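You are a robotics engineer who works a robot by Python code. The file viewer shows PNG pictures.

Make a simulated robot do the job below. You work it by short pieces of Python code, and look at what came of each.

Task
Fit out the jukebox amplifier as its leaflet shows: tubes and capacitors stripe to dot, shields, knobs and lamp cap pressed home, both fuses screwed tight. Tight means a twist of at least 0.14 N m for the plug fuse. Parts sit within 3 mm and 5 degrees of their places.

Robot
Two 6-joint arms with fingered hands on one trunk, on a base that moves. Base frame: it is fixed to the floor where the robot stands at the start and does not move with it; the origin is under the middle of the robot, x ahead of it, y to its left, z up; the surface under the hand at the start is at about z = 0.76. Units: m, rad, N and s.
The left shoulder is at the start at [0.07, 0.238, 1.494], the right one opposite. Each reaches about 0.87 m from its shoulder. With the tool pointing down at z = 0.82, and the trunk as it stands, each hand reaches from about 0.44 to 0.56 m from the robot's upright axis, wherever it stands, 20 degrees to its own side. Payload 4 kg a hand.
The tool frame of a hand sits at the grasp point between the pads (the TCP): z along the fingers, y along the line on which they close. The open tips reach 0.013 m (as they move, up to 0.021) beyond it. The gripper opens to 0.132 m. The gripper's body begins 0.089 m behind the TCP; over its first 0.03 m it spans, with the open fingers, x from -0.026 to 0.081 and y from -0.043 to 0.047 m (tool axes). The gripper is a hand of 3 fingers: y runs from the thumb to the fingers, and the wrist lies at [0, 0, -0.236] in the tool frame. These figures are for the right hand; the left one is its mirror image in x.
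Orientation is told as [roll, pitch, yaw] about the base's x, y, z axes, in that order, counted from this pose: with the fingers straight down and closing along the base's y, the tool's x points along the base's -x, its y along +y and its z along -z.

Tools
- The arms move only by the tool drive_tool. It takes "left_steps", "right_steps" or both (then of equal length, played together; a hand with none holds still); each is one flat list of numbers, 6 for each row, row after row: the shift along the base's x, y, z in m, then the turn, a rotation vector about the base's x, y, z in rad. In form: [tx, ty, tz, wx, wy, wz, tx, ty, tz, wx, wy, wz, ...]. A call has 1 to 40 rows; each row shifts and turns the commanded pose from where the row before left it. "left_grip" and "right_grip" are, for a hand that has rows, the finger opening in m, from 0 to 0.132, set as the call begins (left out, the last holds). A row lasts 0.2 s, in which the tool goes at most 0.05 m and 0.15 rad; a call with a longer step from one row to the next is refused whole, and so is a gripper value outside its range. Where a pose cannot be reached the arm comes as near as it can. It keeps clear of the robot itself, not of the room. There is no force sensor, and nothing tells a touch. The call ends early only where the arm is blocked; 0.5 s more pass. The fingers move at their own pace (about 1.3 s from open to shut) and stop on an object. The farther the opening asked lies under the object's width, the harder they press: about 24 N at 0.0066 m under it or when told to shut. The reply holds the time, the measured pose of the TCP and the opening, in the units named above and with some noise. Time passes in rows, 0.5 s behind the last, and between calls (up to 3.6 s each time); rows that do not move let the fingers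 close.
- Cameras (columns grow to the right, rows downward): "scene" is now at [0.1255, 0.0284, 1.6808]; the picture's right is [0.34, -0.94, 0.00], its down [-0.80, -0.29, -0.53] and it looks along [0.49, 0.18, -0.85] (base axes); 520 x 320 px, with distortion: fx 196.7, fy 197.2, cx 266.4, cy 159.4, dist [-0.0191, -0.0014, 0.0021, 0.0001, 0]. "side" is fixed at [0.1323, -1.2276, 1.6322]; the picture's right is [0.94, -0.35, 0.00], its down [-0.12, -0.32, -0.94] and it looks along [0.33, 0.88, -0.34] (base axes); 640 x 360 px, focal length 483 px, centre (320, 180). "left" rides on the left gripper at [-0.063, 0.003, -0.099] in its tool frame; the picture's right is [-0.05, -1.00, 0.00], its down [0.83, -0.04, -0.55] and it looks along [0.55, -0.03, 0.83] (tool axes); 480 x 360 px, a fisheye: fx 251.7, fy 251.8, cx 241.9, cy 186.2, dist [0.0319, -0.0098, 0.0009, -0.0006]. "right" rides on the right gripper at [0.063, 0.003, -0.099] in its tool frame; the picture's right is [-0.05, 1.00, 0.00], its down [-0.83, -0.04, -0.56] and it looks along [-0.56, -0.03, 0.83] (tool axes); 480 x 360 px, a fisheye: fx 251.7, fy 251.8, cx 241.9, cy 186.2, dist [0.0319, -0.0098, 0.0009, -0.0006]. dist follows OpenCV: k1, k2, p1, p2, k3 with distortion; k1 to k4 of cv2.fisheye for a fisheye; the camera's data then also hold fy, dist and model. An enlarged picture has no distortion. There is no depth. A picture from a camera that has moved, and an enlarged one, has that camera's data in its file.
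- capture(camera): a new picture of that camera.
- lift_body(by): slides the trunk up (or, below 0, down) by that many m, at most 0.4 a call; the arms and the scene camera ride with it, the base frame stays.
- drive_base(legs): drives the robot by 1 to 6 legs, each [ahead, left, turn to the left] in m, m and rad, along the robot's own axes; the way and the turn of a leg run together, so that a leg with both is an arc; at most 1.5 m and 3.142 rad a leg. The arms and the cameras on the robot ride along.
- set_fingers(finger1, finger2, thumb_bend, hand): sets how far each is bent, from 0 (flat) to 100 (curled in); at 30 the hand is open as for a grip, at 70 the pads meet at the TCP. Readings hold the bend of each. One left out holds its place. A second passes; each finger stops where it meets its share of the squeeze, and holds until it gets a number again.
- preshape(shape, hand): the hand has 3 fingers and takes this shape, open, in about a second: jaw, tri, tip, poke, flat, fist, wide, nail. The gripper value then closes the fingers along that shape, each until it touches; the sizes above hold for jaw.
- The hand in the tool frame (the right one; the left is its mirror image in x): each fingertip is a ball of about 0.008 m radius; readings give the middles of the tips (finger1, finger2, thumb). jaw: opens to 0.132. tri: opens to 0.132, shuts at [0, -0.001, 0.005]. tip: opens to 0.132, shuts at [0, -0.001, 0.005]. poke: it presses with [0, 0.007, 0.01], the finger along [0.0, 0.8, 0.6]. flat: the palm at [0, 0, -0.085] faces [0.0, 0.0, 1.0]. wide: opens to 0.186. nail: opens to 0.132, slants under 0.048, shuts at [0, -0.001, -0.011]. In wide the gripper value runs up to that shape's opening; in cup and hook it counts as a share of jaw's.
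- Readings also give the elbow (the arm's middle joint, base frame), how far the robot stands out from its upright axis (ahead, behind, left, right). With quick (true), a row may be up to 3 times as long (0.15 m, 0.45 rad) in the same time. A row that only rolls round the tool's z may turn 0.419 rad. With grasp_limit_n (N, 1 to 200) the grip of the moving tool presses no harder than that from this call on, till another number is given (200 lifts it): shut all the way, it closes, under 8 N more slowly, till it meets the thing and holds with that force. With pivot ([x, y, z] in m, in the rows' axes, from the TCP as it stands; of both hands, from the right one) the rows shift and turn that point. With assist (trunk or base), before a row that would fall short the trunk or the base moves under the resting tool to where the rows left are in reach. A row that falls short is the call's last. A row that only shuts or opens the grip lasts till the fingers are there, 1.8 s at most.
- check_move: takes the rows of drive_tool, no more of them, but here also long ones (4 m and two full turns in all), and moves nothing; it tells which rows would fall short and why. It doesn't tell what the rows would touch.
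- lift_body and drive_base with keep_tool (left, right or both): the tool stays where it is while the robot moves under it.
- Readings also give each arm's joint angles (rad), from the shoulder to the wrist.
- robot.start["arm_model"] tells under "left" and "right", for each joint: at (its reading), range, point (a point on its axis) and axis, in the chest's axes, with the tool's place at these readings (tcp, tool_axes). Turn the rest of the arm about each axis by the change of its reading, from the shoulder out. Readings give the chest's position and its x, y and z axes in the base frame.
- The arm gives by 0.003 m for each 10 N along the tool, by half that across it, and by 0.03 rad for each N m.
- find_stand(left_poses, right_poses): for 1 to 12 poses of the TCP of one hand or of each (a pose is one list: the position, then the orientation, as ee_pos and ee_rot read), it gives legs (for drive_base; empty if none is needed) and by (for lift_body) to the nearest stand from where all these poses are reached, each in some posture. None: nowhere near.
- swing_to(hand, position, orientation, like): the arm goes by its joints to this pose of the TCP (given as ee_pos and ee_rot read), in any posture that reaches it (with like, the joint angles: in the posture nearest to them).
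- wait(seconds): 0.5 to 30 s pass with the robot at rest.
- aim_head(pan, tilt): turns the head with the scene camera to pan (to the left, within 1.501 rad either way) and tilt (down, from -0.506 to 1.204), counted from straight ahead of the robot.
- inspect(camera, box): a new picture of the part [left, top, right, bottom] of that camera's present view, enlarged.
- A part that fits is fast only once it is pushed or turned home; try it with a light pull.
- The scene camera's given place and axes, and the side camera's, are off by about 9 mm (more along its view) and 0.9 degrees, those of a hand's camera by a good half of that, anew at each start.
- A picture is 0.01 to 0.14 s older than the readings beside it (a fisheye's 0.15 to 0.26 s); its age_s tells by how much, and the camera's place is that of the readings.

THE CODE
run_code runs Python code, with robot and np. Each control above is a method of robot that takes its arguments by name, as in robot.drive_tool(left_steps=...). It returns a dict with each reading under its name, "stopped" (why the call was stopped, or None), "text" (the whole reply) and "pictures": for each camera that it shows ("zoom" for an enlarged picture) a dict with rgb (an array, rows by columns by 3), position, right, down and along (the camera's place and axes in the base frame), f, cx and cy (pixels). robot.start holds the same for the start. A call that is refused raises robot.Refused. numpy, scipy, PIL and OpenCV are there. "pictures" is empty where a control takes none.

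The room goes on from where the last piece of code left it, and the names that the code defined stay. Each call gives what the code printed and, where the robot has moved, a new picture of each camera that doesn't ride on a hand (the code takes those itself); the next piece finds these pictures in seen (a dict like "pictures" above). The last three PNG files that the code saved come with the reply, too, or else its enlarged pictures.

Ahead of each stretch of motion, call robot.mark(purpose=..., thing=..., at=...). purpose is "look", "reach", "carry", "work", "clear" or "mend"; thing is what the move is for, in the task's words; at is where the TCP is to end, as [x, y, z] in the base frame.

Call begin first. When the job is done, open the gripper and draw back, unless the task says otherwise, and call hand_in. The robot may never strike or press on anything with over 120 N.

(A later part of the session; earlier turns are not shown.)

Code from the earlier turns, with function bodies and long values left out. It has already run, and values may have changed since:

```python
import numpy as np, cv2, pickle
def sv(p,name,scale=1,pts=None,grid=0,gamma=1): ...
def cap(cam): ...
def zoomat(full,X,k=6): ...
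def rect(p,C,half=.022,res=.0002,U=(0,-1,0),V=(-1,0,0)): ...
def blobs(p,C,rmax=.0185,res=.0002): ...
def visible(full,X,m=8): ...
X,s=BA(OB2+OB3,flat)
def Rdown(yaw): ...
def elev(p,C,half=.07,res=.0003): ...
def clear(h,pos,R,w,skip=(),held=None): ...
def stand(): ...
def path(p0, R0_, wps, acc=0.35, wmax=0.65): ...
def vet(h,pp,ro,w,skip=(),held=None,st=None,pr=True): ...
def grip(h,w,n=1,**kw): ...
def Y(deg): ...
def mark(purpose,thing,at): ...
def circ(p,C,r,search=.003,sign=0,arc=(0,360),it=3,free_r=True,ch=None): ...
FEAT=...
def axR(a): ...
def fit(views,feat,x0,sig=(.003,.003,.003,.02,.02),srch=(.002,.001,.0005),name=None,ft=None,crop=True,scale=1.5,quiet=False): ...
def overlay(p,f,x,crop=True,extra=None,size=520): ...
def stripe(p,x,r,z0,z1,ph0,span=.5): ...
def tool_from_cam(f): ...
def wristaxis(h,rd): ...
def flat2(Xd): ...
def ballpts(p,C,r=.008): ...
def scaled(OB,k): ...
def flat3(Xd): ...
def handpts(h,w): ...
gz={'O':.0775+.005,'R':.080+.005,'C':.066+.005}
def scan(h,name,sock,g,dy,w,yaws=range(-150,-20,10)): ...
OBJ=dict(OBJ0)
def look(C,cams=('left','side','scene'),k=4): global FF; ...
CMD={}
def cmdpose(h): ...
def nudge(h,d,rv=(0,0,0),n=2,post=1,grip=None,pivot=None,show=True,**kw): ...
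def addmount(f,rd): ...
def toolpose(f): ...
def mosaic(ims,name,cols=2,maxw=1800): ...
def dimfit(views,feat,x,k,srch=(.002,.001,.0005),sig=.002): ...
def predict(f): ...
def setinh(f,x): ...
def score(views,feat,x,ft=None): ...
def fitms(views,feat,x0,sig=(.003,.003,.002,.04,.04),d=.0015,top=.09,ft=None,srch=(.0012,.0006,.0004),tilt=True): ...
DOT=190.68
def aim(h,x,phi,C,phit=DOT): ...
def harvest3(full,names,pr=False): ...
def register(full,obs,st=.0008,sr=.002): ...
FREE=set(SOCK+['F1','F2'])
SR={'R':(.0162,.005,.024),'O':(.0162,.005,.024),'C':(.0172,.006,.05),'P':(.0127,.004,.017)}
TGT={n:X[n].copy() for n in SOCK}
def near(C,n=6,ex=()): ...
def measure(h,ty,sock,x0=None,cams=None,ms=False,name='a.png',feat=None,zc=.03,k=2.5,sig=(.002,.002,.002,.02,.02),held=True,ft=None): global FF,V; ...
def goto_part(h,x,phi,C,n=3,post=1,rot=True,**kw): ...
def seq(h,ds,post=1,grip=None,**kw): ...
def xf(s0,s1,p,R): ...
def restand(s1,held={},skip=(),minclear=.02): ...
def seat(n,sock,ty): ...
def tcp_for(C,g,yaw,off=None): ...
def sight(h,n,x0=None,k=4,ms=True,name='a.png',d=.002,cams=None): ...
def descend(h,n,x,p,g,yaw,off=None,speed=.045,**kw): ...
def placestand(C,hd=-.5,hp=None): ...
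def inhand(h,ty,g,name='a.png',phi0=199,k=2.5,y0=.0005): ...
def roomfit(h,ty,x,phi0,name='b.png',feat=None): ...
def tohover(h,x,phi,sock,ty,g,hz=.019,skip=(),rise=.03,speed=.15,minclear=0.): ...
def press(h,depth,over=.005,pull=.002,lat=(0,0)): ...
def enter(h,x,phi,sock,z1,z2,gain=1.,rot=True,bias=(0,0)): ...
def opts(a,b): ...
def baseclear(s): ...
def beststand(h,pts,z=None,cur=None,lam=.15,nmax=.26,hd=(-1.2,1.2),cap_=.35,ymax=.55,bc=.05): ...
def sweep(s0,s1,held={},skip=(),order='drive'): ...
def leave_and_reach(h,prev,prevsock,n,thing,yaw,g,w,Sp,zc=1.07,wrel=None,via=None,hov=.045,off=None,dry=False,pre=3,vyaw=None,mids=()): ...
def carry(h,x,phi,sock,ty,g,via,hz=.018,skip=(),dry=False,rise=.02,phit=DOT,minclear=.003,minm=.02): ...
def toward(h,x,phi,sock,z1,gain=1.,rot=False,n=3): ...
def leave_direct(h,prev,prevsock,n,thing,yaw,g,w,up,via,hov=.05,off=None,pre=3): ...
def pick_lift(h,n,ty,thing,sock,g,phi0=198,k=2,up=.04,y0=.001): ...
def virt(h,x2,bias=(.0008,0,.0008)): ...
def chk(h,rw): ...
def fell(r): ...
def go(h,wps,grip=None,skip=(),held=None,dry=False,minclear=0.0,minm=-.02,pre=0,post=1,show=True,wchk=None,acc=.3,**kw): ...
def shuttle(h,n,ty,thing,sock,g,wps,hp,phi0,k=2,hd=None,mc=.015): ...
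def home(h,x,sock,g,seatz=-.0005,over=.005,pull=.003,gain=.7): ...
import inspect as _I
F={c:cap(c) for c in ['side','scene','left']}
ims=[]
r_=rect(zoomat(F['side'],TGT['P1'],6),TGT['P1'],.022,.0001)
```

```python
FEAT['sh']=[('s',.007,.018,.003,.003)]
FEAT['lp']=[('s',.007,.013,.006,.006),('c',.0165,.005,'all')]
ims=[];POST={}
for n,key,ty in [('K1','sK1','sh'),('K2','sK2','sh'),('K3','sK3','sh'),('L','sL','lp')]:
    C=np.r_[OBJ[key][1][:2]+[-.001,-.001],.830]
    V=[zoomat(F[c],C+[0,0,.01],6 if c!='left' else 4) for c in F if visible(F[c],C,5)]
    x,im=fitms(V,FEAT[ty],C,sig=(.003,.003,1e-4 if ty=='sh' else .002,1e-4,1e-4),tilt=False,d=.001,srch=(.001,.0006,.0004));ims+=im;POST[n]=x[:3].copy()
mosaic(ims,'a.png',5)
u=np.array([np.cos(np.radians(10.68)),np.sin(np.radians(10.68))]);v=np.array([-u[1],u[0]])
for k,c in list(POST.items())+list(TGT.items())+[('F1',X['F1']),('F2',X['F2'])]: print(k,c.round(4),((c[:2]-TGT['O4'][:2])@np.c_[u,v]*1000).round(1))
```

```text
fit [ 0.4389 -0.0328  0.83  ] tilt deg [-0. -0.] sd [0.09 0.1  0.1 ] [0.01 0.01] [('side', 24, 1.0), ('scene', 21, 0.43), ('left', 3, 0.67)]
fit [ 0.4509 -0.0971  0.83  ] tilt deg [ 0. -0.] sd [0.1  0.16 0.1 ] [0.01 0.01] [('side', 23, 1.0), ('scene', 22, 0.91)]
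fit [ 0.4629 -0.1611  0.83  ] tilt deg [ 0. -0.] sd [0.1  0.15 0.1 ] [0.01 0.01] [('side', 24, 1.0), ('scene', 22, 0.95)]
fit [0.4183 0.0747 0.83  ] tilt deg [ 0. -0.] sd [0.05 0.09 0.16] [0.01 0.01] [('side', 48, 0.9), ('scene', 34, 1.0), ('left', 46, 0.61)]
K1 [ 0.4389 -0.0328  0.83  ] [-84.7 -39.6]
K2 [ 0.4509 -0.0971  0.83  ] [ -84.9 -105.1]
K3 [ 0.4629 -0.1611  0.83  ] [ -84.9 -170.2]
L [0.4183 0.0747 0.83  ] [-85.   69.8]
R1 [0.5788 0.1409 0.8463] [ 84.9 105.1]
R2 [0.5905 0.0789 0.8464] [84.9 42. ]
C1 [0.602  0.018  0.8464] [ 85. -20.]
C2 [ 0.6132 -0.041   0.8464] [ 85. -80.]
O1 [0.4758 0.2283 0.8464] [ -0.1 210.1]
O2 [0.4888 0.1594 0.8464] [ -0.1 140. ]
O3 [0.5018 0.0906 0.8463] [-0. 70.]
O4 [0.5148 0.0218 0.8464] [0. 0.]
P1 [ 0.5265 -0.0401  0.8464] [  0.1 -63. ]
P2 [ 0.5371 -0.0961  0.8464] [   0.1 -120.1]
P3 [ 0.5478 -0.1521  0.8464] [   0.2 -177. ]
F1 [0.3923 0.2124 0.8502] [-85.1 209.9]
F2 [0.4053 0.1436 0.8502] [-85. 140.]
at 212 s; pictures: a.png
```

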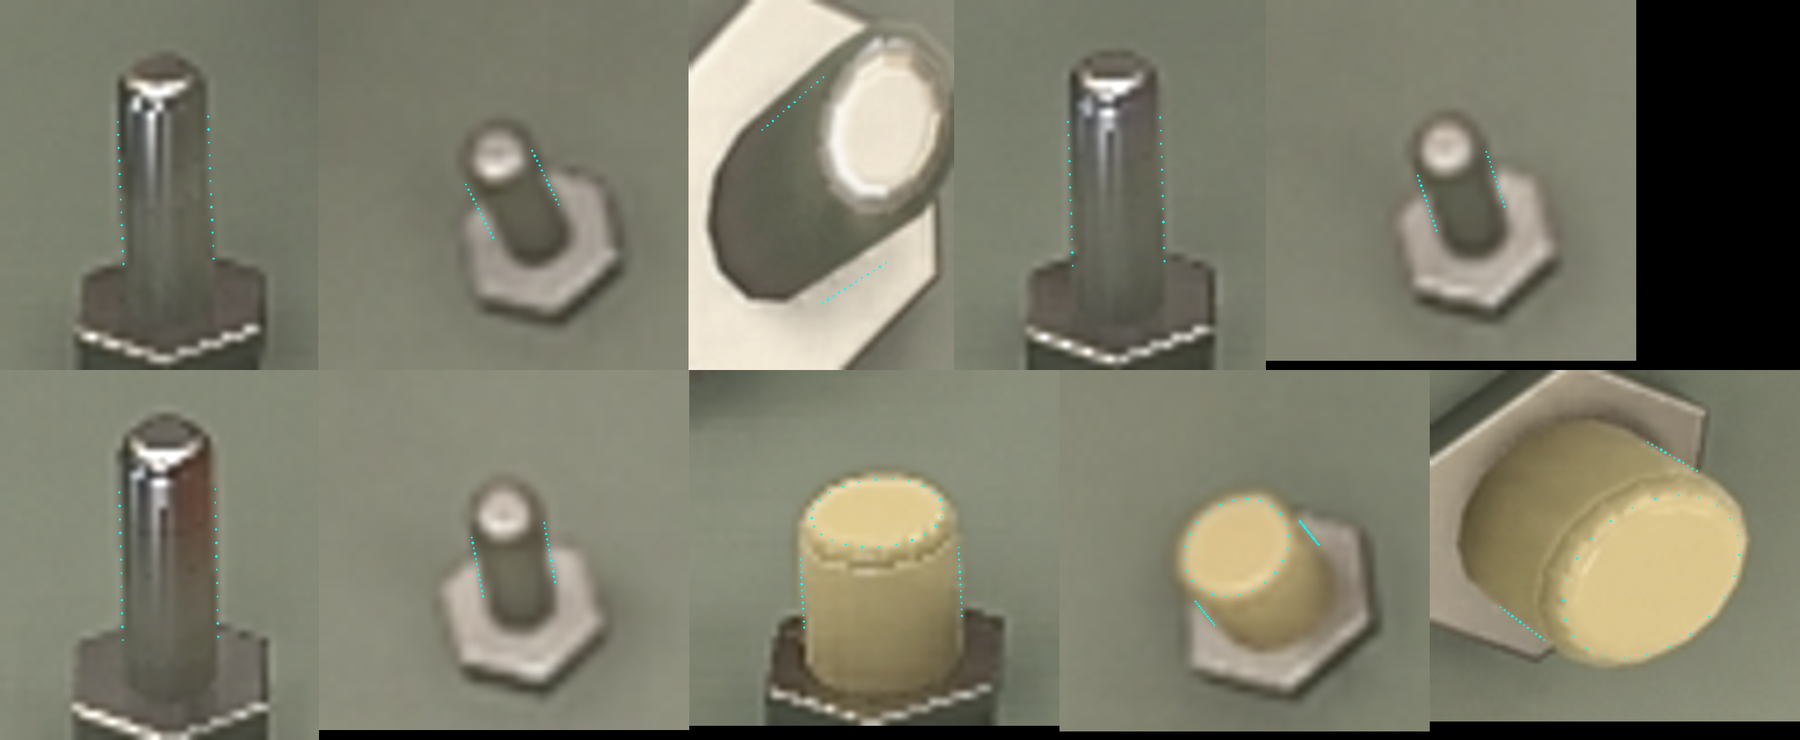

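```python
def CH(a,b,z): return np.r_[TGT['O4'][:2]+u*a/1000+v*b/1000,z]
for k,b in [('K1',-40),('K2',-105),('K3',-170),('L',70)]:
    TGT[k]=CH(-85,b,.830);OBJ['s'+k]=(OBJ['s'+k][0],TGT[k].copy())
for k in ['F1','F2']: TGT[k]=X[k].copy();OBJ['s'+k]=('fh',np.r_[X[k][:2],.830])
U_,V_=u.copy(),v.copy()
ims=[]
for n in ['p0','p1','p2']:
    C=OBJ[n][1]+[-.002,0,0];z=zoomat(F['side'],C+[0,0,.03],6)
    ft=FEAT['P'] if n!='p2' else FEAT['P'][3:]
    x,im=fitms([z],ft,np.r_[C[:2],.7795],sig=(.003,.003,1e-4,1e-4,1e-4),tilt=False,d=.0015);ims+=im if n!='p2' else [overlay(z,FEAT['P'],x)]
    print(n,stripe(z,x,*SR['P'],np.radians(-58)))
mosaic(ims,'a.png',3)
for n,s in [('p2','P1'),('p1','P1'),('p0','P1'),('p0','P3'),('p2','P3')]:
    scan('left',n,s,.048,-111,.046,yaws=range(-90,70,10))
```

```text
fit [0.357  0.4209 0.7795] tilt deg [-0. -0.] sd [0.09 0.3  0.1 ] [0.01 0.01] [('side', 73, 0.82)]
p0 (-57.2, 3.5, 62)
fit [0.3862 0.3744 0.7795] tilt deg [-0. -0.] sd [0.09 0.28 0.1 ] [0.01 0.01] [('side', 77, 0.79)]
p1 (-57.1, 3.5, 69)
fit [0.4157 0.3283 0.7795] tilt deg [-0.  0.] sd [0.23 0.38 0.1 ] [0.01 0.01] [('side', 24, 1.0)]
p2 (-41.7, 5.5, 99)
p2 P1 -90:23iO1/2iO4 -80:14iO1/-6iO4 -70:8iO1/-15iO4 -60:7iO1/-21iO4 -50:10iO1/-19iO4 -40:17iO1/-11iO4 -30:15p1/-3iO4 -20:9p1/5iO4 -10:3p1/13iC2 0:-3p1/9iC2 10:-7p1/8iC2 20:-7p1/11iC2 30:-3p1/8iC2 40:-6p1/9iC2 50:-8p1/12iC2 60:-5p1/13iO4
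p1 P1 -90:13p2/2iO4 -80:18p2/-6iO4 -70:24p2/-15iO4 -60:30p2/-21iO4 -50:26p0/-19iO4 -40:21p0/-11iO4 -30:15p0/-3iO4 -20:9p0/5iO4 -10:2p0/13iC2 0:-3p0/9iC2 10:-7p0/8iC2 20:-8p0/11iC2 30:-6p2/8iC2 40:-6p0/9iC2 50:-8p0/12iC2 60:-5p0/13iO4
p0 P1 -90:13p1/2iO4 -80:18p1/-6iO4 -70:24p1/-15iO4 -60:30p1/-21iO4 -50:35rack2/-19iO4 -40:32p1/-11iO4 -30:27p1/-3iO4 -20:20p1/5iO4 -10:14p1/13iC2 0:7p1/9iC2 10:2p1/8iC2 20:-4p1/11iC2 30:-6p1/8iC2 40:-5p1/9iC2 50:-0p1/12iC2 60:5p1/13iO4
p0 P3 -90:13p1/14tr2 -80:18p1/21tr2 -70:24p1/28tr2 -60:30p1/28tr2 -50:35rack2/22tr2 -40:32p1/16tr2 -30:27p1/8tr2 -20:20p1/2tr2 -10:14p1/-3tr2 0:7p1/-5tr2 10:2p1/-6tr2 20:-4p1/-6tr2 30:-6p1/-5tr2 40:-5p1/-6tr2 50:-0p1/-6tr2 60:5p1/-5tr2
p2 P3 -90:23iO1/14tr2 -80:14iO1/21tr2 -70:8iO1/28tr2 -60:7iO1/28tr2 -50:10iO1/22tr2 -40:17iO1/16tr2 -30:15p1/8tr2 -20:9p1/2tr2 -10:3p1/-3tr2 0:-3p1/-5tr2 10:-7p1/-6tr2 20:-7p1/-6tr2 30:-3p1/-5tr2 40:-6p1/-6tr2 50:-8p1/-6tr2 60:-5p1/-5tr2
at 212 s; pictures: a.png
```

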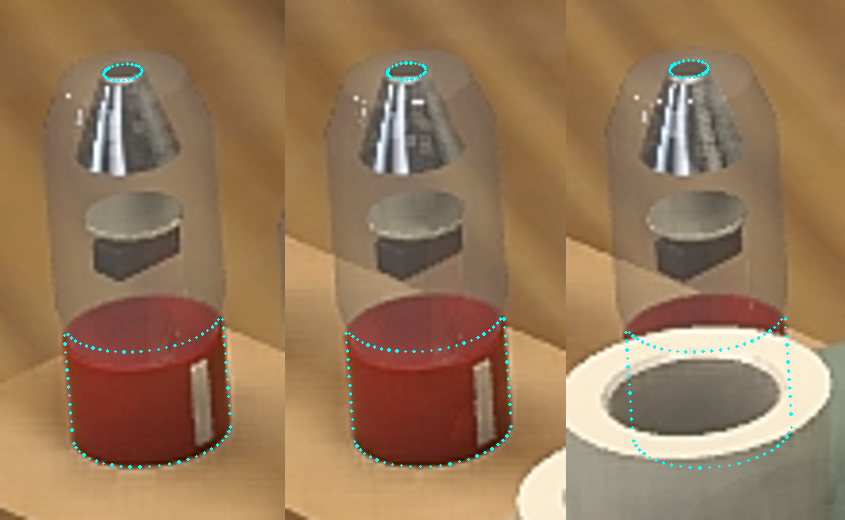

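```python
Zs=[zoomat(F['side'],OBJ[n][1]+[0,0,.03],6) for n in ['p0','p1']]
xs=[np.array([.357,.4209,.7795,0,0]),np.array([.3862,.3744,.7795,0,0])]
fe=[('c',.0004,.0125,'low'),('s',.002,.016,.0125,.0125),('c',.018,.0125,'front'),('c',.0643,.003,'all'),('c',.0505,.0083,'front'),('c',.0405,.0077,'all'),('s',.028,.05,.0132,.0132)]
for it in range(2):
    fe=[dimfit(Zs,fe,xs,k) if k in(2,3,4,5,6) else fe[k] for k in range(len(fe))]
    xs=[fit([z],fe,x_,sig=(.002,.002,1e-4,1e-4,1e-4),srch=(.0005,))[0] for z,x_ in zip(Zs,xs)]
mosaic([overlay(z,fe,x_) for z,x_ in zip(Zs,xs)],'a.png',2)
pts=[np.r_[OBJ[n][1][:2],z] for n in['p0','p2'] for z in(.828,1.04)]+[np.r_[TGT[k][:2],z] for k in['P1','P3'] for z in(.89,1.04)]
print(beststand('left',pts));print(beststand('left',pts,z=1.494))
```

```text
('c', 0.018, 0.0125, 'front') -> [0.0183 0.0134] inl 0.83 41
('c', 0.0643, 0.003, 'all') -> [0.0646 0.0027] inl 1.0 47
('c', 0.0505, 0.0083, 'front') -> [0.0502 0.0081] inl 1.0 47
('c', 0.0405, 0.0077, 'all') -> [0.0389 0.0081] inl 0.92 49
('s', 0.028, 0.05, 0.0132, 0.0132) -> [0.0135 0.0135] inl 0.98 50
fit [0.357  0.4209 0.7795] tilt deg [-0. -0.] sd [0.07 0.24 0.1 ] [0.01 0.01] [('side', 158, 0.95)]
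fit [0.3862 0.3743 0.7795] tilt deg [-0.  0.] sd [0.07 0.23 0.1 ] [0.01 0.01] [('side', 163, 0.94)]
('c', np.float64(0.018282217937092487), np.float64(0.013378255915475513), 'front') -> [0.0183 0.0134] inl 0.79 43
('c', np.float64(0.0645916766583414), np.float64(0.0027047580581185064), 'all') -> [0.0646 0.0027] inl 1.0 46
('c', np.float64(0.050175148899213644), np.float64(0.008070484726008456), 'front') -> [0.0503 0.0081] inl 1.0 47
('c', np.float64(0.038866121610366094), np.float64(0.008126470287029024), 'all') -> [0.0389 0.0081] inl 0.92 49
('s', 0.028, 0.05, np.float64(0.013542161182856059), np.float64(0.013522510299738484)) -> [0.0135 0.0135] inl 0.98 50
fit [0.357  0.4209 0.7795] tilt deg [-0. -0.] sd [0.07 0.24 0.1 ] [0.01 0.01] [('side', 159, 0.96)]
fit [0.3862 0.3743 0.7795] tilt deg [-0.  0.] sd [0.07 0.23 0.1 ] [0.01 0.01] [('side', 162, 0.96)]
(array([-0.114, -0.215, -0.142,  1.386]), np.float64(0.009))
(array([-0.049, -0.184, -0.133,  1.494]), np.float64(-0.096))
at 212 s; pictures: a.png
```

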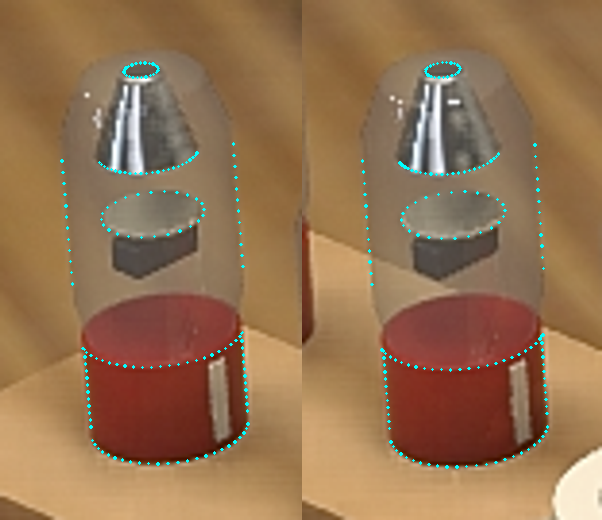

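```python
FEAT['P']=[('c',.0004,.0125,'low'),('s',.002,.016,.0125,.0125),('c',.018,.0127,'front'),('c',.0646,.0027,'all'),('c',.0503,.0081,'front'),('c',.0389,.0081,'front'),('s',.028,.05,.0134,.0134)]
SR['P']=(.0127,.003,.015)
OBJ['p0']=('P',np.array([.357,.4209,.7795]));OBJ['p1']=('P',np.array([.3864,.3745,.7795]));OBJ['p2']=('P',np.array([.4158,.3281,.7795]))
for n,k in [('p0','P1'),('p1','P2'),('p2','P3'),('p2','P1'),('p0','P3')]:
    pts=[np.r_[OBJ[n][1][:2],z] for z in(.828,.96)]+[np.r_[TGT[k][:2],z] for z in(.89,.99)]+[np.r_[CH(-110,100,.96)]]
    print(n,k,beststand('left',pts),beststand('left',pts,z=1.494))
sv_=dict(OBJ)
scan('left','p0','P1',.048,-112,.044,yaws=range(-40,20,5));OBJ.pop('p0');OBJ['iP1']=('P',TGT['P1'])
scan('left','p1','P2',.048,-112,.044,yaws=range(-90,30,10));OBJ.pop('p1');OBJ['iP2']=('P',TGT['P2'])
scan('left','p2','P3',.048,-112,.044,yaws=range(-110,30,10))
OBJ.clear();OBJ.update(sv_)
```

```text
p0 P1 (array([-0.121, -0.146, -0.22 ,  1.434]), np.float64(0.176)) (array([-0.088, -0.113, -0.279,  1.494]), np.float64(0.168))
p1 P2 (array([-0.13 , -0.186, -0.242,  1.4  ]), np.float64(0.182)) (array([-0.08 , -0.142, -0.321,  1.494]), np.float64(0.165))
p2 P3 (array([-0.135, -0.222, -0.272,  1.372]), np.float64(0.187)) (array([-0.071, -0.17 , -0.362,  1.494]), np.float64(0.161))
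p2 P1 (array([-0.119, -0.132, -0.337,  1.458]), np.float64(0.276)) (array([-0.029,  0.259, -0.967,  1.494]), np.float64(0.22))
p0 P3 (array([-0.133, -0.215, -0.199,  1.355]), np.float64(0.089)) (array([-0.062, -0.158, -0.293,  1.494]), np.float64(0.053))
p0 P1 -40:32p1/-12iO4 -35:30p1/-7iO4 -30:27p1/-3iO4 -25:24p1/0iO4 -20:21p1/4iO4 -15:18p1/8iO4 -10:15p1/13iO4 -5:11p1/11iC2 0:8p1/9iC2 5:5p1/8iC2 10:3p1/8iC2 15:-0p1/9iC2
p1 P2 -90:12p2/11iP1 -80:18p2/5iP1 -70:24p2/-0iP1 -60:29p2/-3iP1 -50:34rack2/-3iP1 -40:32p2/1iP1 -30:27p2/6iP1 -20:21p2/2tr2 -10:15p2/-2tr2 0:8p2/-4tr2 10:3p2/-5tr2 20:-3p2/-2tr2
p2 P3 -110:30chassis/3tr2 -100:34rack2/8tr2 -90:25iO1/11iP2 -80:16iO1/5iP2 -70:10iO1/-0iP2 -60:8iO1/-3iP2 -50:11iO1/-3iP2 -40:18iO1/1iP2 -30:28iO1/6iP2 -20:27chassis/2tr2 -10:24chassis/-2tr2 0:22chassis/-5tr2 10:21chassis/-5tr2 20:22chassis/-6tr2
at 212 s; pictures: none, as the robot has not moved
```

```python
import itertools
sv_=dict(OBJ);g=.052;yw=np.arange(-120,61,5)
def pickc(n): return np.array([min(clear('left',OBJ[n][1]+[0,0,g+q],Y(y),.046,skip=(n,))[0] for q in(0,.02)) for y in yw])
def placec(k): return np.array([min(clear('left',TGT[k]+[0,0,g-.002+q],Y(y-112),.038,skip=('p0','p1','p2'))[0] for q in(0,.02)) for y in yw])
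PK={};PL={}
for gone in [(),('p0',),('p1',),('p2',),('p0','p1'),('p0','p2'),('p1','p2')]:
    OBJ.clear();OBJ.update({k:v_ for k,v_ in sv_.items() if k not in gone})
    for n in ['p0','p1','p2']:
        if n not in gone: PK[frozenset(gone),n]=pickc(n)
for done in [(),('P1',),('P2',),('P3',),('P1','P2'),('P1','P3'),('P2','P3')]:
    OBJ.clear();OBJ.update(sv_);OBJ.update({'i'+k:('P',TGT[k]) for k in done})
    for k in ['P1','P2','P3']:
        if k not in done: PL[frozenset(done),k]=placec(k)
OBJ.clear();OBJ.update(sv_)
res=[]
for a in itertools.permutations(['p0','p1','p2']):
    for b in itertools.permutations(['P1','P2','P3']):
        r=[]
        for i in range(3):
            c=np.minimum(PK[frozenset(a[:i]),a[i]]-.003,PL[frozenset(b[:i]),b[i]]);j=c.argmax();r.append((a[i],b[i],int(yw[j]),round(c[j]*1000)))
        res.append((min(q[3] for q in r),r))
res.sort(key=lambda t:-t[0])
for r in res[:12]: print(r)
for key in PL: print(set(key[0]),key[1],' '.join('%d:%.0f'%(y,c*1000) for y,c in zip(yw[::2],PL[key][::2])))
```

```text
(17, [('p1', 'P3', -60, 27), ('p0', 'P1', -115, 21), ('p2', 'P2', -120, 17)])
(17, [('p1', 'P3', -60, 27), ('p0', 'P2', -120, 17), ('p2', 'P1', -120, 17)])
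(17, [('p1', 'P3', -60, 27), ('p2', 'P1', -115, 21), ('p0', 'P2', -120, 17)])
(17, [('p1', 'P3', -60, 27), ('p2', 'P2', -120, 17), ('p0', 'P1', -120, 17)])
(13, [('p0', 'P2', -60, 27), ('p2', 'P3', -95, 13), ('p1', 'P1', -120, 17)])
(13, [('p1', 'P2', -60, 27), ('p0', 'P1', -120, 17), ('p2', 'P3', -95, 13)])
(13, [('p1', 'P2', -60, 27), ('p0', 'P3', -95, 13), ('p2', 'P1', -120, 17)])
(13, [('p1', 'P2', -60, 27), ('p2', 'P1', -120, 17), ('p0', 'P3', -95, 13)])
(13, [('p1', 'P2', -60, 27), ('p2', 'P3', -95, 13), ('p0', 'P1', -120, 17)])
(13, [('p2', 'P2', -90, 22), ('p1', 'P3', -95, 13), ('p0', 'P1', -120, 17)])
(12, [('p0', 'P1', -10, 12), ('p1', 'P3', -60, 27), ('p2', 'P2', -120, 17)])
(12, [('p0', 'P3', -60, 27), ('p1', 'P1', -10, 12), ('p2', 'P2', -120, 17)])
set() P1 -120:21 -110:17 -100:10 -90:2 -80:-5 -70:-13 -60:-19 -50:-17 -40:-10 -30:-2 -20:6 -10:13 0:13 10:12 20:14 30:12 40:12 50:15 60:12
set() P2 -120:19 -110:22 -100:26 -90:32 -80:38 -70:34 -60:28 -50:21 -40:15 -30:9 -20:4 -10:1 0:-1 10:-2 20:2 30:-1 40:-2 50:1 60:7
set() P3 -120:2 -110:6 -100:10 -90:16 -80:22 -70:29 -60:29 -50:24 -40:17 -30:11 -20:5 -10:1 0:-1 10:-2 20:-2 30:-2 40:-2 50:-2 60:-2
{'P1'} P2 -120:19 -110:22 -100:17 -90:11 -80:6 -70:2 -60:-1 -50:0 -40:4 -30:9 -20:4 -10:1 0:-1 10:-2 20:2 30:-1 40:-2 50:1 60:7
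{'P1'} P3 -120:2 -110:6 -100:10 -90:16 -80:22 -70:29 -60:29 -50:24 -40:17 -30:11 -20:5 -10:1 0:-1 10:-2 20:-2 30:-2 40:-2 50:-2 60:-2
{'P2'} P1 -120:17 -110:11 -100:6 -90:1 -80:-5 -70:-13 -60:-19 -50:-17 -40:-10 -30:-2 -20:3 -10:8 0:13 10:12 20:14 30:12 40:12 50:15 60:12
{'P2'} P3 -120:2 -110:6 -100:10 -90:11 -80:6 -70:2 -60:-1 -50:-0 -40:3 -30:8 -20:5 -10:1 0:-1 10:-2 20:-2 30:-2 40:-2 50:-2 60:-2
{'P3'} P1 -120:21 -110:17 -100:10 -90:2 -80:-5 -70:-13 -60:-19 -50:-17 -40:-10 -30:-2 -20:6 -10:13 0:13 10:12 20:14 30:12 40:12 50:15 60:12
{'P3'} P2 -120:17 -110:11 -100:6 -90:1 -80:-2 -70:-2 -60:1 -50:-1 -40:-3 -30:-1 -20:3 -10:1 0:-1 10:-2 20:2 30:-1 40:-2 50:1 60:7
{'P1', 'P2'} P3 -120:2 -110:6 -100:10 -90:11 -80:6 -70:2 -60:-1 -50:-0 -40:3 -30:8 -20:5 -10:1 0:-1 10:-2 20:-2 30:-2 40:-2 50:-2 60:-2
{'P3', 'P1'} P2 -120:17 -110:11 -100:6 -90:1 -80:-2 -70:-2 -60:-1 -50:-1 -40:-3 -30:-1 -20:3 -10:1 0:-1 10:-2 20:2 30:-1 40:-2 50:1 60:7
{'P3', 'P2'} P1 -120:17 -110:11 -100:6 -90:1 -80:-5 -70:-13 -60:-19 -50:-17 -40:-10 -30:-2 -20:3 -10:8 0:13 10:12 20:14 30:12 40:12 50:15 60:12
at 212 s; pictures: none, as the robot has not moved
```

```python
print([n for n in dir(ARM['left']) if not n.startswith('_')])
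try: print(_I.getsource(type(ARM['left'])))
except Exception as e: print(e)
pts=np.array([np.r_[OBJ[n][1][:2],z] for n in['p0','p1','p2'] for z in(.83,.96)]+[np.r_[TGT[k][:2],z] for k in['P1','P2','P3'] for z in(.89,.99)]+[CH(-110,100,.96),CH(-110,0,.98)])
for s in [stand(),np.array([-.062,-.158,-.293,1.494]),np.array([-.088,-.113,-.279,1.494])]:
    q,m=ARM['left'].solve(s,pts,Rdown(0))[:2];print(s);print(np.c_[pts,q,m.min(1) if m.ndim>1 else m].round(2))
```

```text
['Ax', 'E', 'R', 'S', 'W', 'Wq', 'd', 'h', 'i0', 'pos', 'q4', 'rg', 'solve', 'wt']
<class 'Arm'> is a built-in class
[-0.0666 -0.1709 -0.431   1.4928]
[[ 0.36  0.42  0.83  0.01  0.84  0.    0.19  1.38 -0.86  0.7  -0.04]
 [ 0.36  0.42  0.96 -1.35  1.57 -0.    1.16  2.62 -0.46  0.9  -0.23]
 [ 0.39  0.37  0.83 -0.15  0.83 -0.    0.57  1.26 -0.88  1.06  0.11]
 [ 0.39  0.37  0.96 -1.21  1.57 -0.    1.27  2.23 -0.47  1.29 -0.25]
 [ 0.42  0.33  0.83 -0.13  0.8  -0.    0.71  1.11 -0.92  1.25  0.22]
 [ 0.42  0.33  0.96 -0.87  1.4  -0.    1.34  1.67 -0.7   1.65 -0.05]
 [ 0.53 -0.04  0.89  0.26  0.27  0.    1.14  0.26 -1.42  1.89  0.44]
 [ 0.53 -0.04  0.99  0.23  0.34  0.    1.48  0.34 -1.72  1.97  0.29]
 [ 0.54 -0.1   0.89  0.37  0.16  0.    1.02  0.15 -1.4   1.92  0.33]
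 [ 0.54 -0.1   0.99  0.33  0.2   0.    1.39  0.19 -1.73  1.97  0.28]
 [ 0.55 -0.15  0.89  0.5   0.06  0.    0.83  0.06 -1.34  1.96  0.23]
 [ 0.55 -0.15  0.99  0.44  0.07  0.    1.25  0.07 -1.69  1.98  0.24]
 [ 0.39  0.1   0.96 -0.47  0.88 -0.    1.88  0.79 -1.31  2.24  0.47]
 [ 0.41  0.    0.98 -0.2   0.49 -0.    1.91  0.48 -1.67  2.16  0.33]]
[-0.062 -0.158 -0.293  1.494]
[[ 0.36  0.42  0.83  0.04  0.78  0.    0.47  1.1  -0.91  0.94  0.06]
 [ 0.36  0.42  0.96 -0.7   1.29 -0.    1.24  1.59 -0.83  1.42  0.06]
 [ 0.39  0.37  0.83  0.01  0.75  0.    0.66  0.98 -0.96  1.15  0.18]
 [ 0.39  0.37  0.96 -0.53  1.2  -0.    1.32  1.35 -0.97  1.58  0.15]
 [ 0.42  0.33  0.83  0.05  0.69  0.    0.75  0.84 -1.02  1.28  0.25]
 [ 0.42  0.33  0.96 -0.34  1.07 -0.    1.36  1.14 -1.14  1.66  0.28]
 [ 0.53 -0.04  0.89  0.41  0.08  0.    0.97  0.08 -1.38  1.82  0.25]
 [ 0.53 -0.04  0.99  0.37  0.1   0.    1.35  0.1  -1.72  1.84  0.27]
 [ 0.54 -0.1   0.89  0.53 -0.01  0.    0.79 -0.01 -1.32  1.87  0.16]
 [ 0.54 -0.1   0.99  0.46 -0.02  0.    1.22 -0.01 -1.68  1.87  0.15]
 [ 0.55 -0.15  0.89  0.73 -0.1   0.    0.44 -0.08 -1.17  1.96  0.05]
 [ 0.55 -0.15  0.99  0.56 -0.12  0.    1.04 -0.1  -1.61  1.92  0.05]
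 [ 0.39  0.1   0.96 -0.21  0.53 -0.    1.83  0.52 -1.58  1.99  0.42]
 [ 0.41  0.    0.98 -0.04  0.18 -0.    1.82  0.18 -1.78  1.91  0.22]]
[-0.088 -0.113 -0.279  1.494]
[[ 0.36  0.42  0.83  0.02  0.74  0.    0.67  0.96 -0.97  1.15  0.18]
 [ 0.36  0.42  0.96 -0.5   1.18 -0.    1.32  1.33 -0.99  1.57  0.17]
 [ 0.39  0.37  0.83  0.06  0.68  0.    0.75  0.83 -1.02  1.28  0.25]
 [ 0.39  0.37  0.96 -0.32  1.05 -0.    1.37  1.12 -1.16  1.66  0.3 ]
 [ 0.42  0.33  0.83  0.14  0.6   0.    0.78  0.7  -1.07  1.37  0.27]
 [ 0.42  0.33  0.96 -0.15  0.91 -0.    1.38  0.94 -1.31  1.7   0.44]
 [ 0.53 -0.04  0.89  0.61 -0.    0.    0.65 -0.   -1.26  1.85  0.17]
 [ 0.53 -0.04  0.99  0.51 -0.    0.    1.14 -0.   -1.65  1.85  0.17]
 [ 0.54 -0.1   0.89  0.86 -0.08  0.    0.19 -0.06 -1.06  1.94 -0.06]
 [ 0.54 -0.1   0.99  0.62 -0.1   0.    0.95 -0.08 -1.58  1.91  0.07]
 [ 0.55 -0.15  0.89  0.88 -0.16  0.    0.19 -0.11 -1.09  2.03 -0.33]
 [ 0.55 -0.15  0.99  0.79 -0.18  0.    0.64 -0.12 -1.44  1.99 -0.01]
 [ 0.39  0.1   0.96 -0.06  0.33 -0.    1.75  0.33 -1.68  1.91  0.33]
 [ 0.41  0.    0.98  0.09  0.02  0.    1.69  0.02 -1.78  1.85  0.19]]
at 212 s; pictures: none, as the robot has not moved
```

```python
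pts=np.array([np.r_[OBJ[n][1][:2],z] for n in['p0','p1','p2'] for z in(.83,.895)]+[np.r_[TGT[k][:2],z] for k in['P1','P2','P3'] for z in(.89,.97)]+[CH(-140,250,.94),CH(-110,100,.96),CH(-100,0,.98)])
for kw in [dict(),dict(z=1.494),dict(z=1.44),dict(cur=stand(),lam=.3)]:
    s,m=beststand('left',pts,**kw);print(s,m)
    q,m=ARM['left'].solve(s,pts,Rdown(0))[:2];print(np.c_[q[:,1],q[:,3],q[:,5],m.min(1) if m.ndim>1 else m].round(2).T)
```

```text
[-0.059 -0.049 -0.538  1.495] 0.135
[[ 0.87  1.18  0.84  1.13  0.78  1.03  0.14  0.17  0.05  0.05 -0.03 -0.04  1.21  0.55  0.19]
 [ 1.1   1.39  1.17  1.45  1.2   1.48  1.13  1.42  0.93  1.26  0.6   1.04  1.98  1.98  1.89]
 [-0.69 -0.51 -0.78 -0.67 -0.89 -0.85 -1.43 -1.69 -1.37 -1.65 -1.24 -1.57 -0.8  -1.54 -1.78]
 [ 0.39  0.13  0.48  0.22  0.57  0.32  0.31  0.32  0.22  0.22  0.14  0.13  0.14  0.46  0.23]]
[-0.06  -0.049 -0.536  1.494] 0.133
[[ 0.88  1.19  0.84  1.13  0.78  1.03  0.14  0.17  0.04  0.05 -0.03 -0.04  1.22  0.55  0.19]
 [ 1.1   1.39  1.17  1.45  1.2   1.48  1.12  1.42  0.92  1.25  0.59  1.04  1.98  1.98  1.89]
 [-0.69 -0.51 -0.79 -0.67 -0.9  -0.85 -1.43 -1.69 -1.37 -1.65 -1.24 -1.57 -0.81 -1.55 -1.78]
 [ 0.39  0.13  0.49  0.22  0.57  0.32  0.31  0.32  0.21  0.22  0.13  0.13  0.13  0.46  0.23]]
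[-0.095 -0.185 -0.25   1.44 ] 0.077
[[ 0.85  1.04  0.8   0.97  0.73  0.88  0.1   0.12  0.    0.   -0.08 -0.09  1.27  0.61  0.24]
 [ 0.49  0.93  0.67  1.03  0.75  1.08  0.97  1.24  0.81  1.12  0.5   0.93  1.76  1.82  1.78]
 [-1.05 -1.13 -1.1  -1.2  -1.15 -1.28 -1.5  -1.75 -1.43 -1.71 -1.3  -1.63 -1.04 -1.71 -1.91]
 [ 0.07  0.31  0.19  0.38  0.25  0.47  0.27  0.25  0.17  0.17  0.08  0.08  0.08  0.3   0.09]]
[-0.067 -0.143 -0.377  1.495] 0.126
[[ 0.82  1.04  0.79  1.    0.74  0.92  0.15  0.18  0.05  0.06 -0.04 -0.04  1.22  0.63  0.28]
 [ 0.58  1.03  0.75  1.12  0.82  1.18  1.03  1.34  0.87  1.21  0.58  1.03  1.79  1.86  1.83]
 [-0.87 -0.86 -0.92 -0.93 -0.97 -1.04 -1.4  -1.67 -1.35 -1.63 -1.23 -1.57 -0.83 -1.51 -1.76]
 [ 0.13  0.31  0.25  0.35  0.32  0.43  0.32  0.34  0.22  0.23  0.13  0.13  0.13  0.5   0.25]]
at 212 s; pictures: none, as the robot has not moved
```

```python
gz['P']=.052;g=.052
Sp=np.array([-.066,-.13,-.40,1.494])
p0=CMD['left'][0];stg=CH(-110,50,1.0)
w1=[(np.r_[p0[:2],p0[2]+.03],None,.1),(np.r_[p0[:2],1.005],None,.15,.02),(stg,Y(-105),.17)]
pp,ro=go('left',w1,grip=.056,skip=('iO4',),dry=True)
print(min(clear('left',p_,r_.as_matrix(),.056)[0] for p_,r_ in zip(pp[3:],ro[3:])))
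sv_=CMD['left'];CMD['left']=(pp[-1],ro[-1].as_matrix());print(sweep(stand(),Sp));p1,R1=xf(stand(),Sp,*CMD['left']);CMD['left']=sv_
pg=tcp_for(OBJ['p0'][1],g,-8)
w2=[(CH(-135,250,.945),Y(-40),.2,.06),(pg+[0,-.01,.07],Y(-8),.15,.02),(pg+[0,0,.04],None,.1)]
pp,ro=path(p1,R1,w2);vet('left',pp,ro,.048,st=Sp)
```

```text
rows 9 margins [0.81 0.57 0.52 2.13 0.32 2.54] clear 24.6 mm iO3 row 0
0.018182459388918416
  base clear 340 mm
  sweep left 68 mm iO3
  sweep right 316 mm table
0.0682841874102451
rows 19 margins [0.22 0.04 0.5  1.43 0.37 1.38] clear 23.6 mm p0 row 19
at 212 s; pictures: scene, side
```

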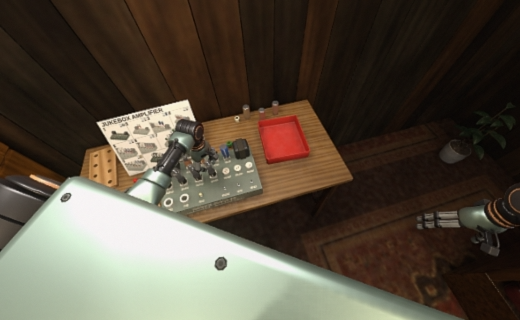

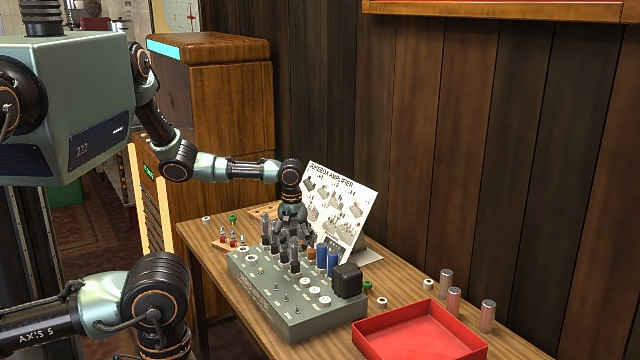

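```python
w2=[(CH(-108,240,.94),Y(-40),.2,.06),(pg+[0.003,-.02,.06],Y(-8),.15,.02),(pg+[0,0,.04],None,.1)]
pp,ro=path(p1,R1,w2);m,c=vet('left',pp,ro,.048,st=Sp);assert m>.05 and c>.01
mark('clear','fourth output tube',stg);go('left',w1,grip=.056,pre=3,post=0,skip=('iO4',),show=False)
mark('reach','first preamp tube',pg);restand(Sp,minclear=.015)
go('left',w2,grip=.046,post=2)
x,p,R,f=sight('left','p0',k=4)
```

```text
rows 18 margins [0.4  0.19 0.5  1.49 0.47 1.51] clear 23.5 mm p0 row 17
rows 9 margins [0.81 0.57 0.52 2.13 0.32 2.54] clear 24.6 mm iO3 row 0
  base clear 340 mm
  sweep left 60 mm iO3
  sweep right 317 mm table
stand [-0.0654 -0.1303 -0.4     1.4936] wanted [-0.066 -0.13  -0.4    1.494]
t 216.8 left [0.3896 0.1189 0.9977] [   0.06   -0.86 -103.02] w 0.0555 q [-0.38  0.84  0.    2.    0.77 -1.49  0.49] stand [-0.0654 -0.1303 -0.4     1.4936]
   tips [[-0.0117, 0.0353, 0.0051], [0.0118, 0.037, 0.004], [0.0007, -0.0372, 0.0032]] [53.0, 53.0, 53.0]
t 216.8 right [ 0.1407 -0.6626  1.0963] [ -0.57  -0.17 -23.15] w 0.132 q [-0.04  0.88  0.    1.93  0.9  -1.75 -1.29] stand [-0.0654 -0.1303 -0.4     1.4936]
   tips [[0.0114, 0.0746, 0.0054], [-0.0122, 0.0745, 0.005], [0.0001, -0.0752, 0.0045]] [30.0, 30.0, 30.0]
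rows 19 margins [0.4  0.18 0.5  1.49 0.49 1.51] clear 22.9 mm p0 row 18
t 221.1 left [0.3593 0.4178 0.8728] [ 0.   -0.11 -7.91] w 0.0452 q [-0.5   0.98  0.    0.98  1.39 -0.84  1.16] stand [-0.0654 -0.1304 -0.4     1.4944]
   tips [[-0.012, 0.0302, 0.0054], [0.0121, 0.0312, 0.0055], [-0.0002, -0.0325, 0.0041]] [56.0, 56.0, 56.0]
   err mm [ 2.  -1.2  1.3] rot deg [-0.02 -0.11  0.09]
fit [0.3577 0.4212 0.7798] tilt deg [ 0.05 -0.01] sd [0.07 0.04 0.17] [0.05 0.05] [('left', 138, 0.88)]
part in tool [ 2.38  1.46 92.98] tool [0.3597 0.4196 0.8728] cmd [0.3573 0.419  0.8715] [(-63.1, 3.5, 25)]
at 221 s; pictures: scene, side, a.png
```

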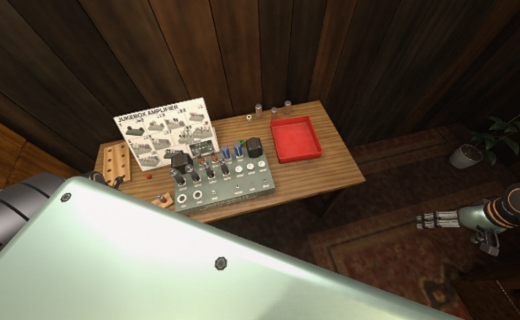

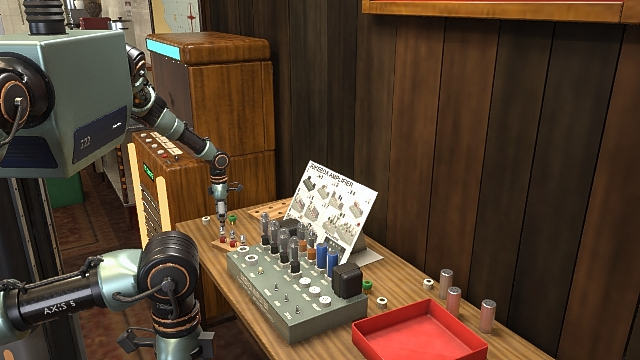

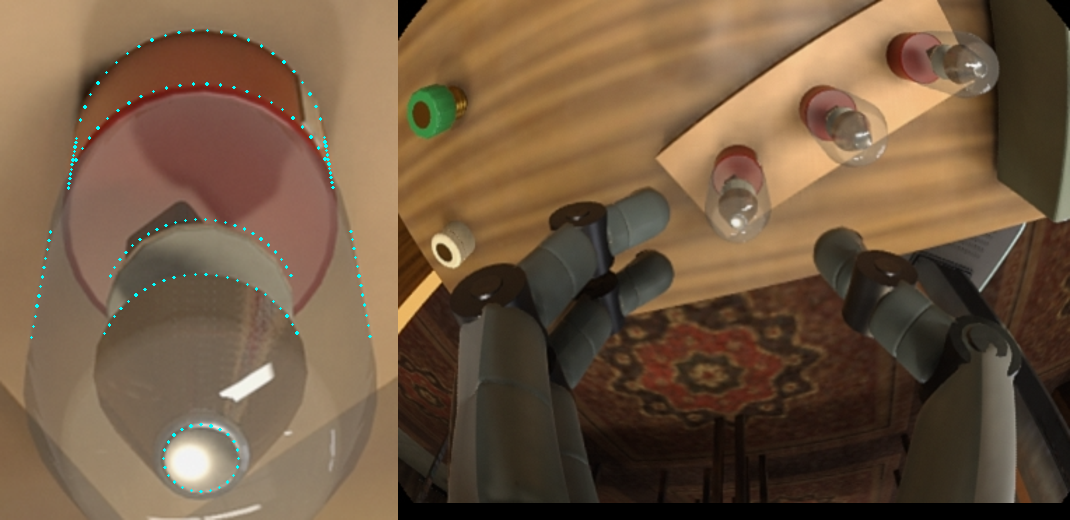

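```python
zf=zoomat(f,X['fuseL']-[0,0,.015],5);zk=zoomat(f,X['knobL']-[0,0,.01],5)
mosaic([sv(zf,None,1.5),sv(zk,None,1.5)],'b.png',2)
descend('left','p0',x,(p+CMD['left'][0])/2,g,-8)
x,p,R,f=sight('left','p0',x,k=3)
```

```text
rows 6 margins [0.66 0.38 0.23 1.5  0.54 1.83] clear 13.5 mm p1 row 6
t 222.8 left [0.3562 0.4195 0.8316] [ 0.   -0.11 -7.91] w 0.0452 q [-0.29  0.85  0.    0.73  1.29 -0.85  0.99] stand [-0.0654 -0.1304 -0.4     1.4944]
   tips [[-0.012, 0.0302, 0.0054], [0.0121, 0.0312, 0.0055], [-0.0002, -0.0325, 0.0041]] [56.0, 56.0, 56.0]
   err mm [-0.6  0.4  0.5] rot deg [-0.02 -0.11  0.09]
fit [0.3585 0.4204 0.7794] tilt deg [0.04 0.1 ] sd [0.07 0.04 0.15] [0.05 0.05] [('left', 149, 0.83)]
part in tool [-1.25  0.81 51.99] tool [0.3572 0.4198 0.8314] cmd [0.3568 0.4191 0.8311] [(-63.6, 3.5, 17)]
at 223 s; pictures: scene, side, b.png, a.png
```

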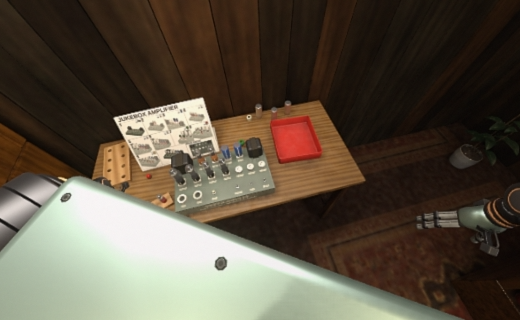

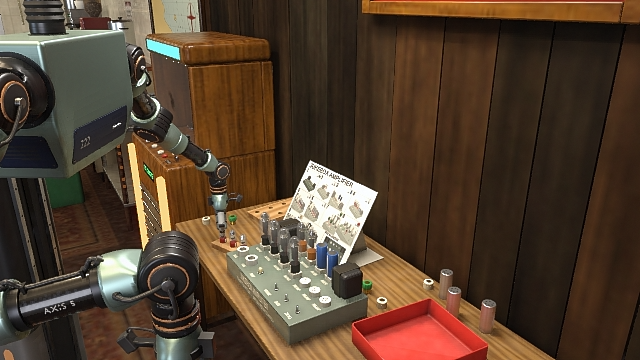

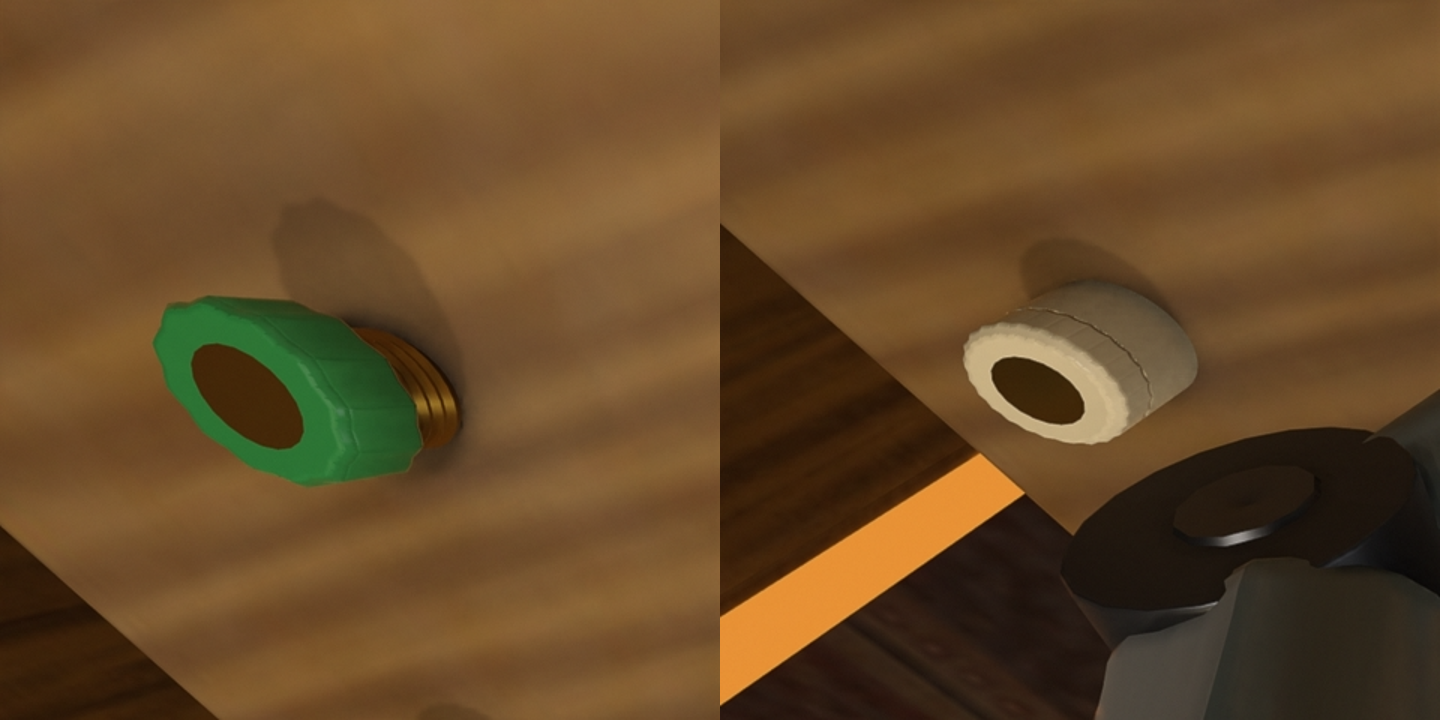

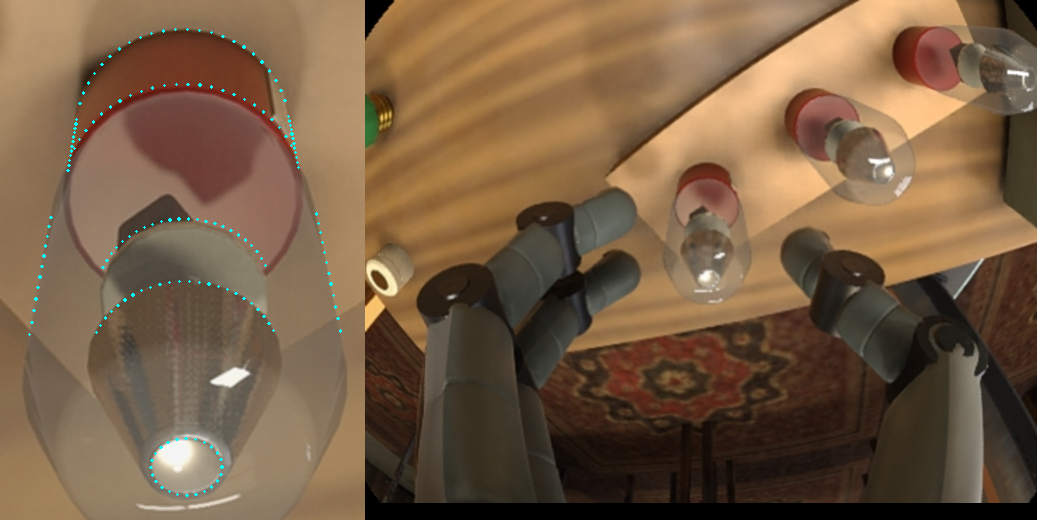

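```python
def close_on(h,t,off=(.0005,.0015),gain=.5,**kw):
    d=gain*(CMD[h][1]@np.r_[t[0]-off[0],t[1]-off[1],0]);d[2]=0
    if np.linalg.norm(d)<.0004: return grip(h,0.0,**kw)
    return seq(h,[(d,1),((0,0,0),4)],post=0,grip=0.0,**kw)
t=R.T@(x[:3]-p)
dy=DOT-360-(-57.2);ye=-8+dy;ph=tcp_for(TGT['P1']+[0,0,.024],g-.0015,ye)
p0=CMD['left'][0]
w=[(p0+[0,0,.016],None,.04),(p0+[0,0,.05],None,.12,.015),(CH(-108,240,.945),Y(-35),.2,.05),(CH(-100,-30,.965),Y(ye),.2,.06),(ph+[-.01,-.003,.035],None,.15,.02),(ph,None,.06)]
pp,ro=go('left',w,skip=('p0','rack2','sP1'),held=('P',g),dry=True,wchk=.027)
print(ye)
```

```text
rows 28 margins [0.38 0.17 0.23 1.49 0.29 1.43] clear 7.3 mm p1 row 5
-120.11999999999999
at 223 s; pictures: scene, side
```

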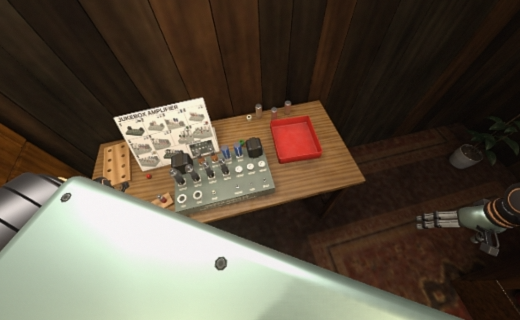

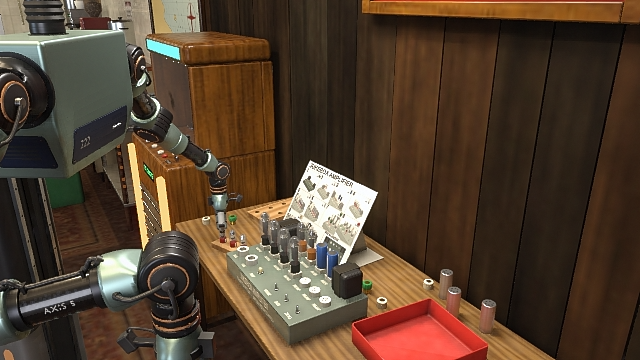

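```python
def wpsP0(p0): return [(p0+[0,0,.016],None,.04),(p0+[0,-.004,.08],None,.13,.02),(CH(-108,240,.945),Y(-35),.2,.05),(CH(-100,-30,.965),Y(ye),.2,.06),(ph+[-.01,-.003,.035],None,.15,.02),(ph,None,.06)]
pp,ro=path(*CMD['left'],wpsP0(p0),.3);m,c=vet('left',pp,ro,.027,('p0','rack2','sP1'),('P',g));assert m>.05 and c>.011
close_on('left',t)
mark('carry','first preamp tube',TGT['P1']+[0,0,g])
x,phi=inhand('left','P',g-.0015,phi0=-57,k=3,y0=.001,name='b.png')
```

```text
rows 29 margins [0.31 0.09 0.23 1.37 0.29 1.41] clear 11.1 mm table row 0
t 225.2 left [0.3563 0.4193 0.8316] [ 0.   -0.11 -7.91] w 0.0188 q [-0.29  0.85  0.    0.73  1.29 -0.85  0.99] stand [-0.0654 -0.1304 -0.4     1.4944]
   tips [[-0.0123, 0.0176, 0.0058], [0.0122, 0.0158, 0.0058], [0.0, -0.0172, 0.0032]] [65.0, 65.0, 64.0]
   moved mm [ 0.1 -0.2  0. ] err [-1.3  0.7  0.5] rot [-0.02 -0.11  0.09]
fit [0.3588 0.42   0.7801] tilt deg [-1.8  -0.31] sd [0.11 0.07 0.36] [0.09 0.17] [('left', 130, 0.81)]
fit [0.3588 0.42   0.7801] tilt deg [-1.82 -0.32] sd [0.11 0.07 0.36] [0.09 0.17] [('left', 132, 0.77)]
in hand [-1.49  0.54 51.13] [0.6 1.7]
stripe (-64.5, 3.7, 33)
at 225 s; pictures: scene, side, b.png
```

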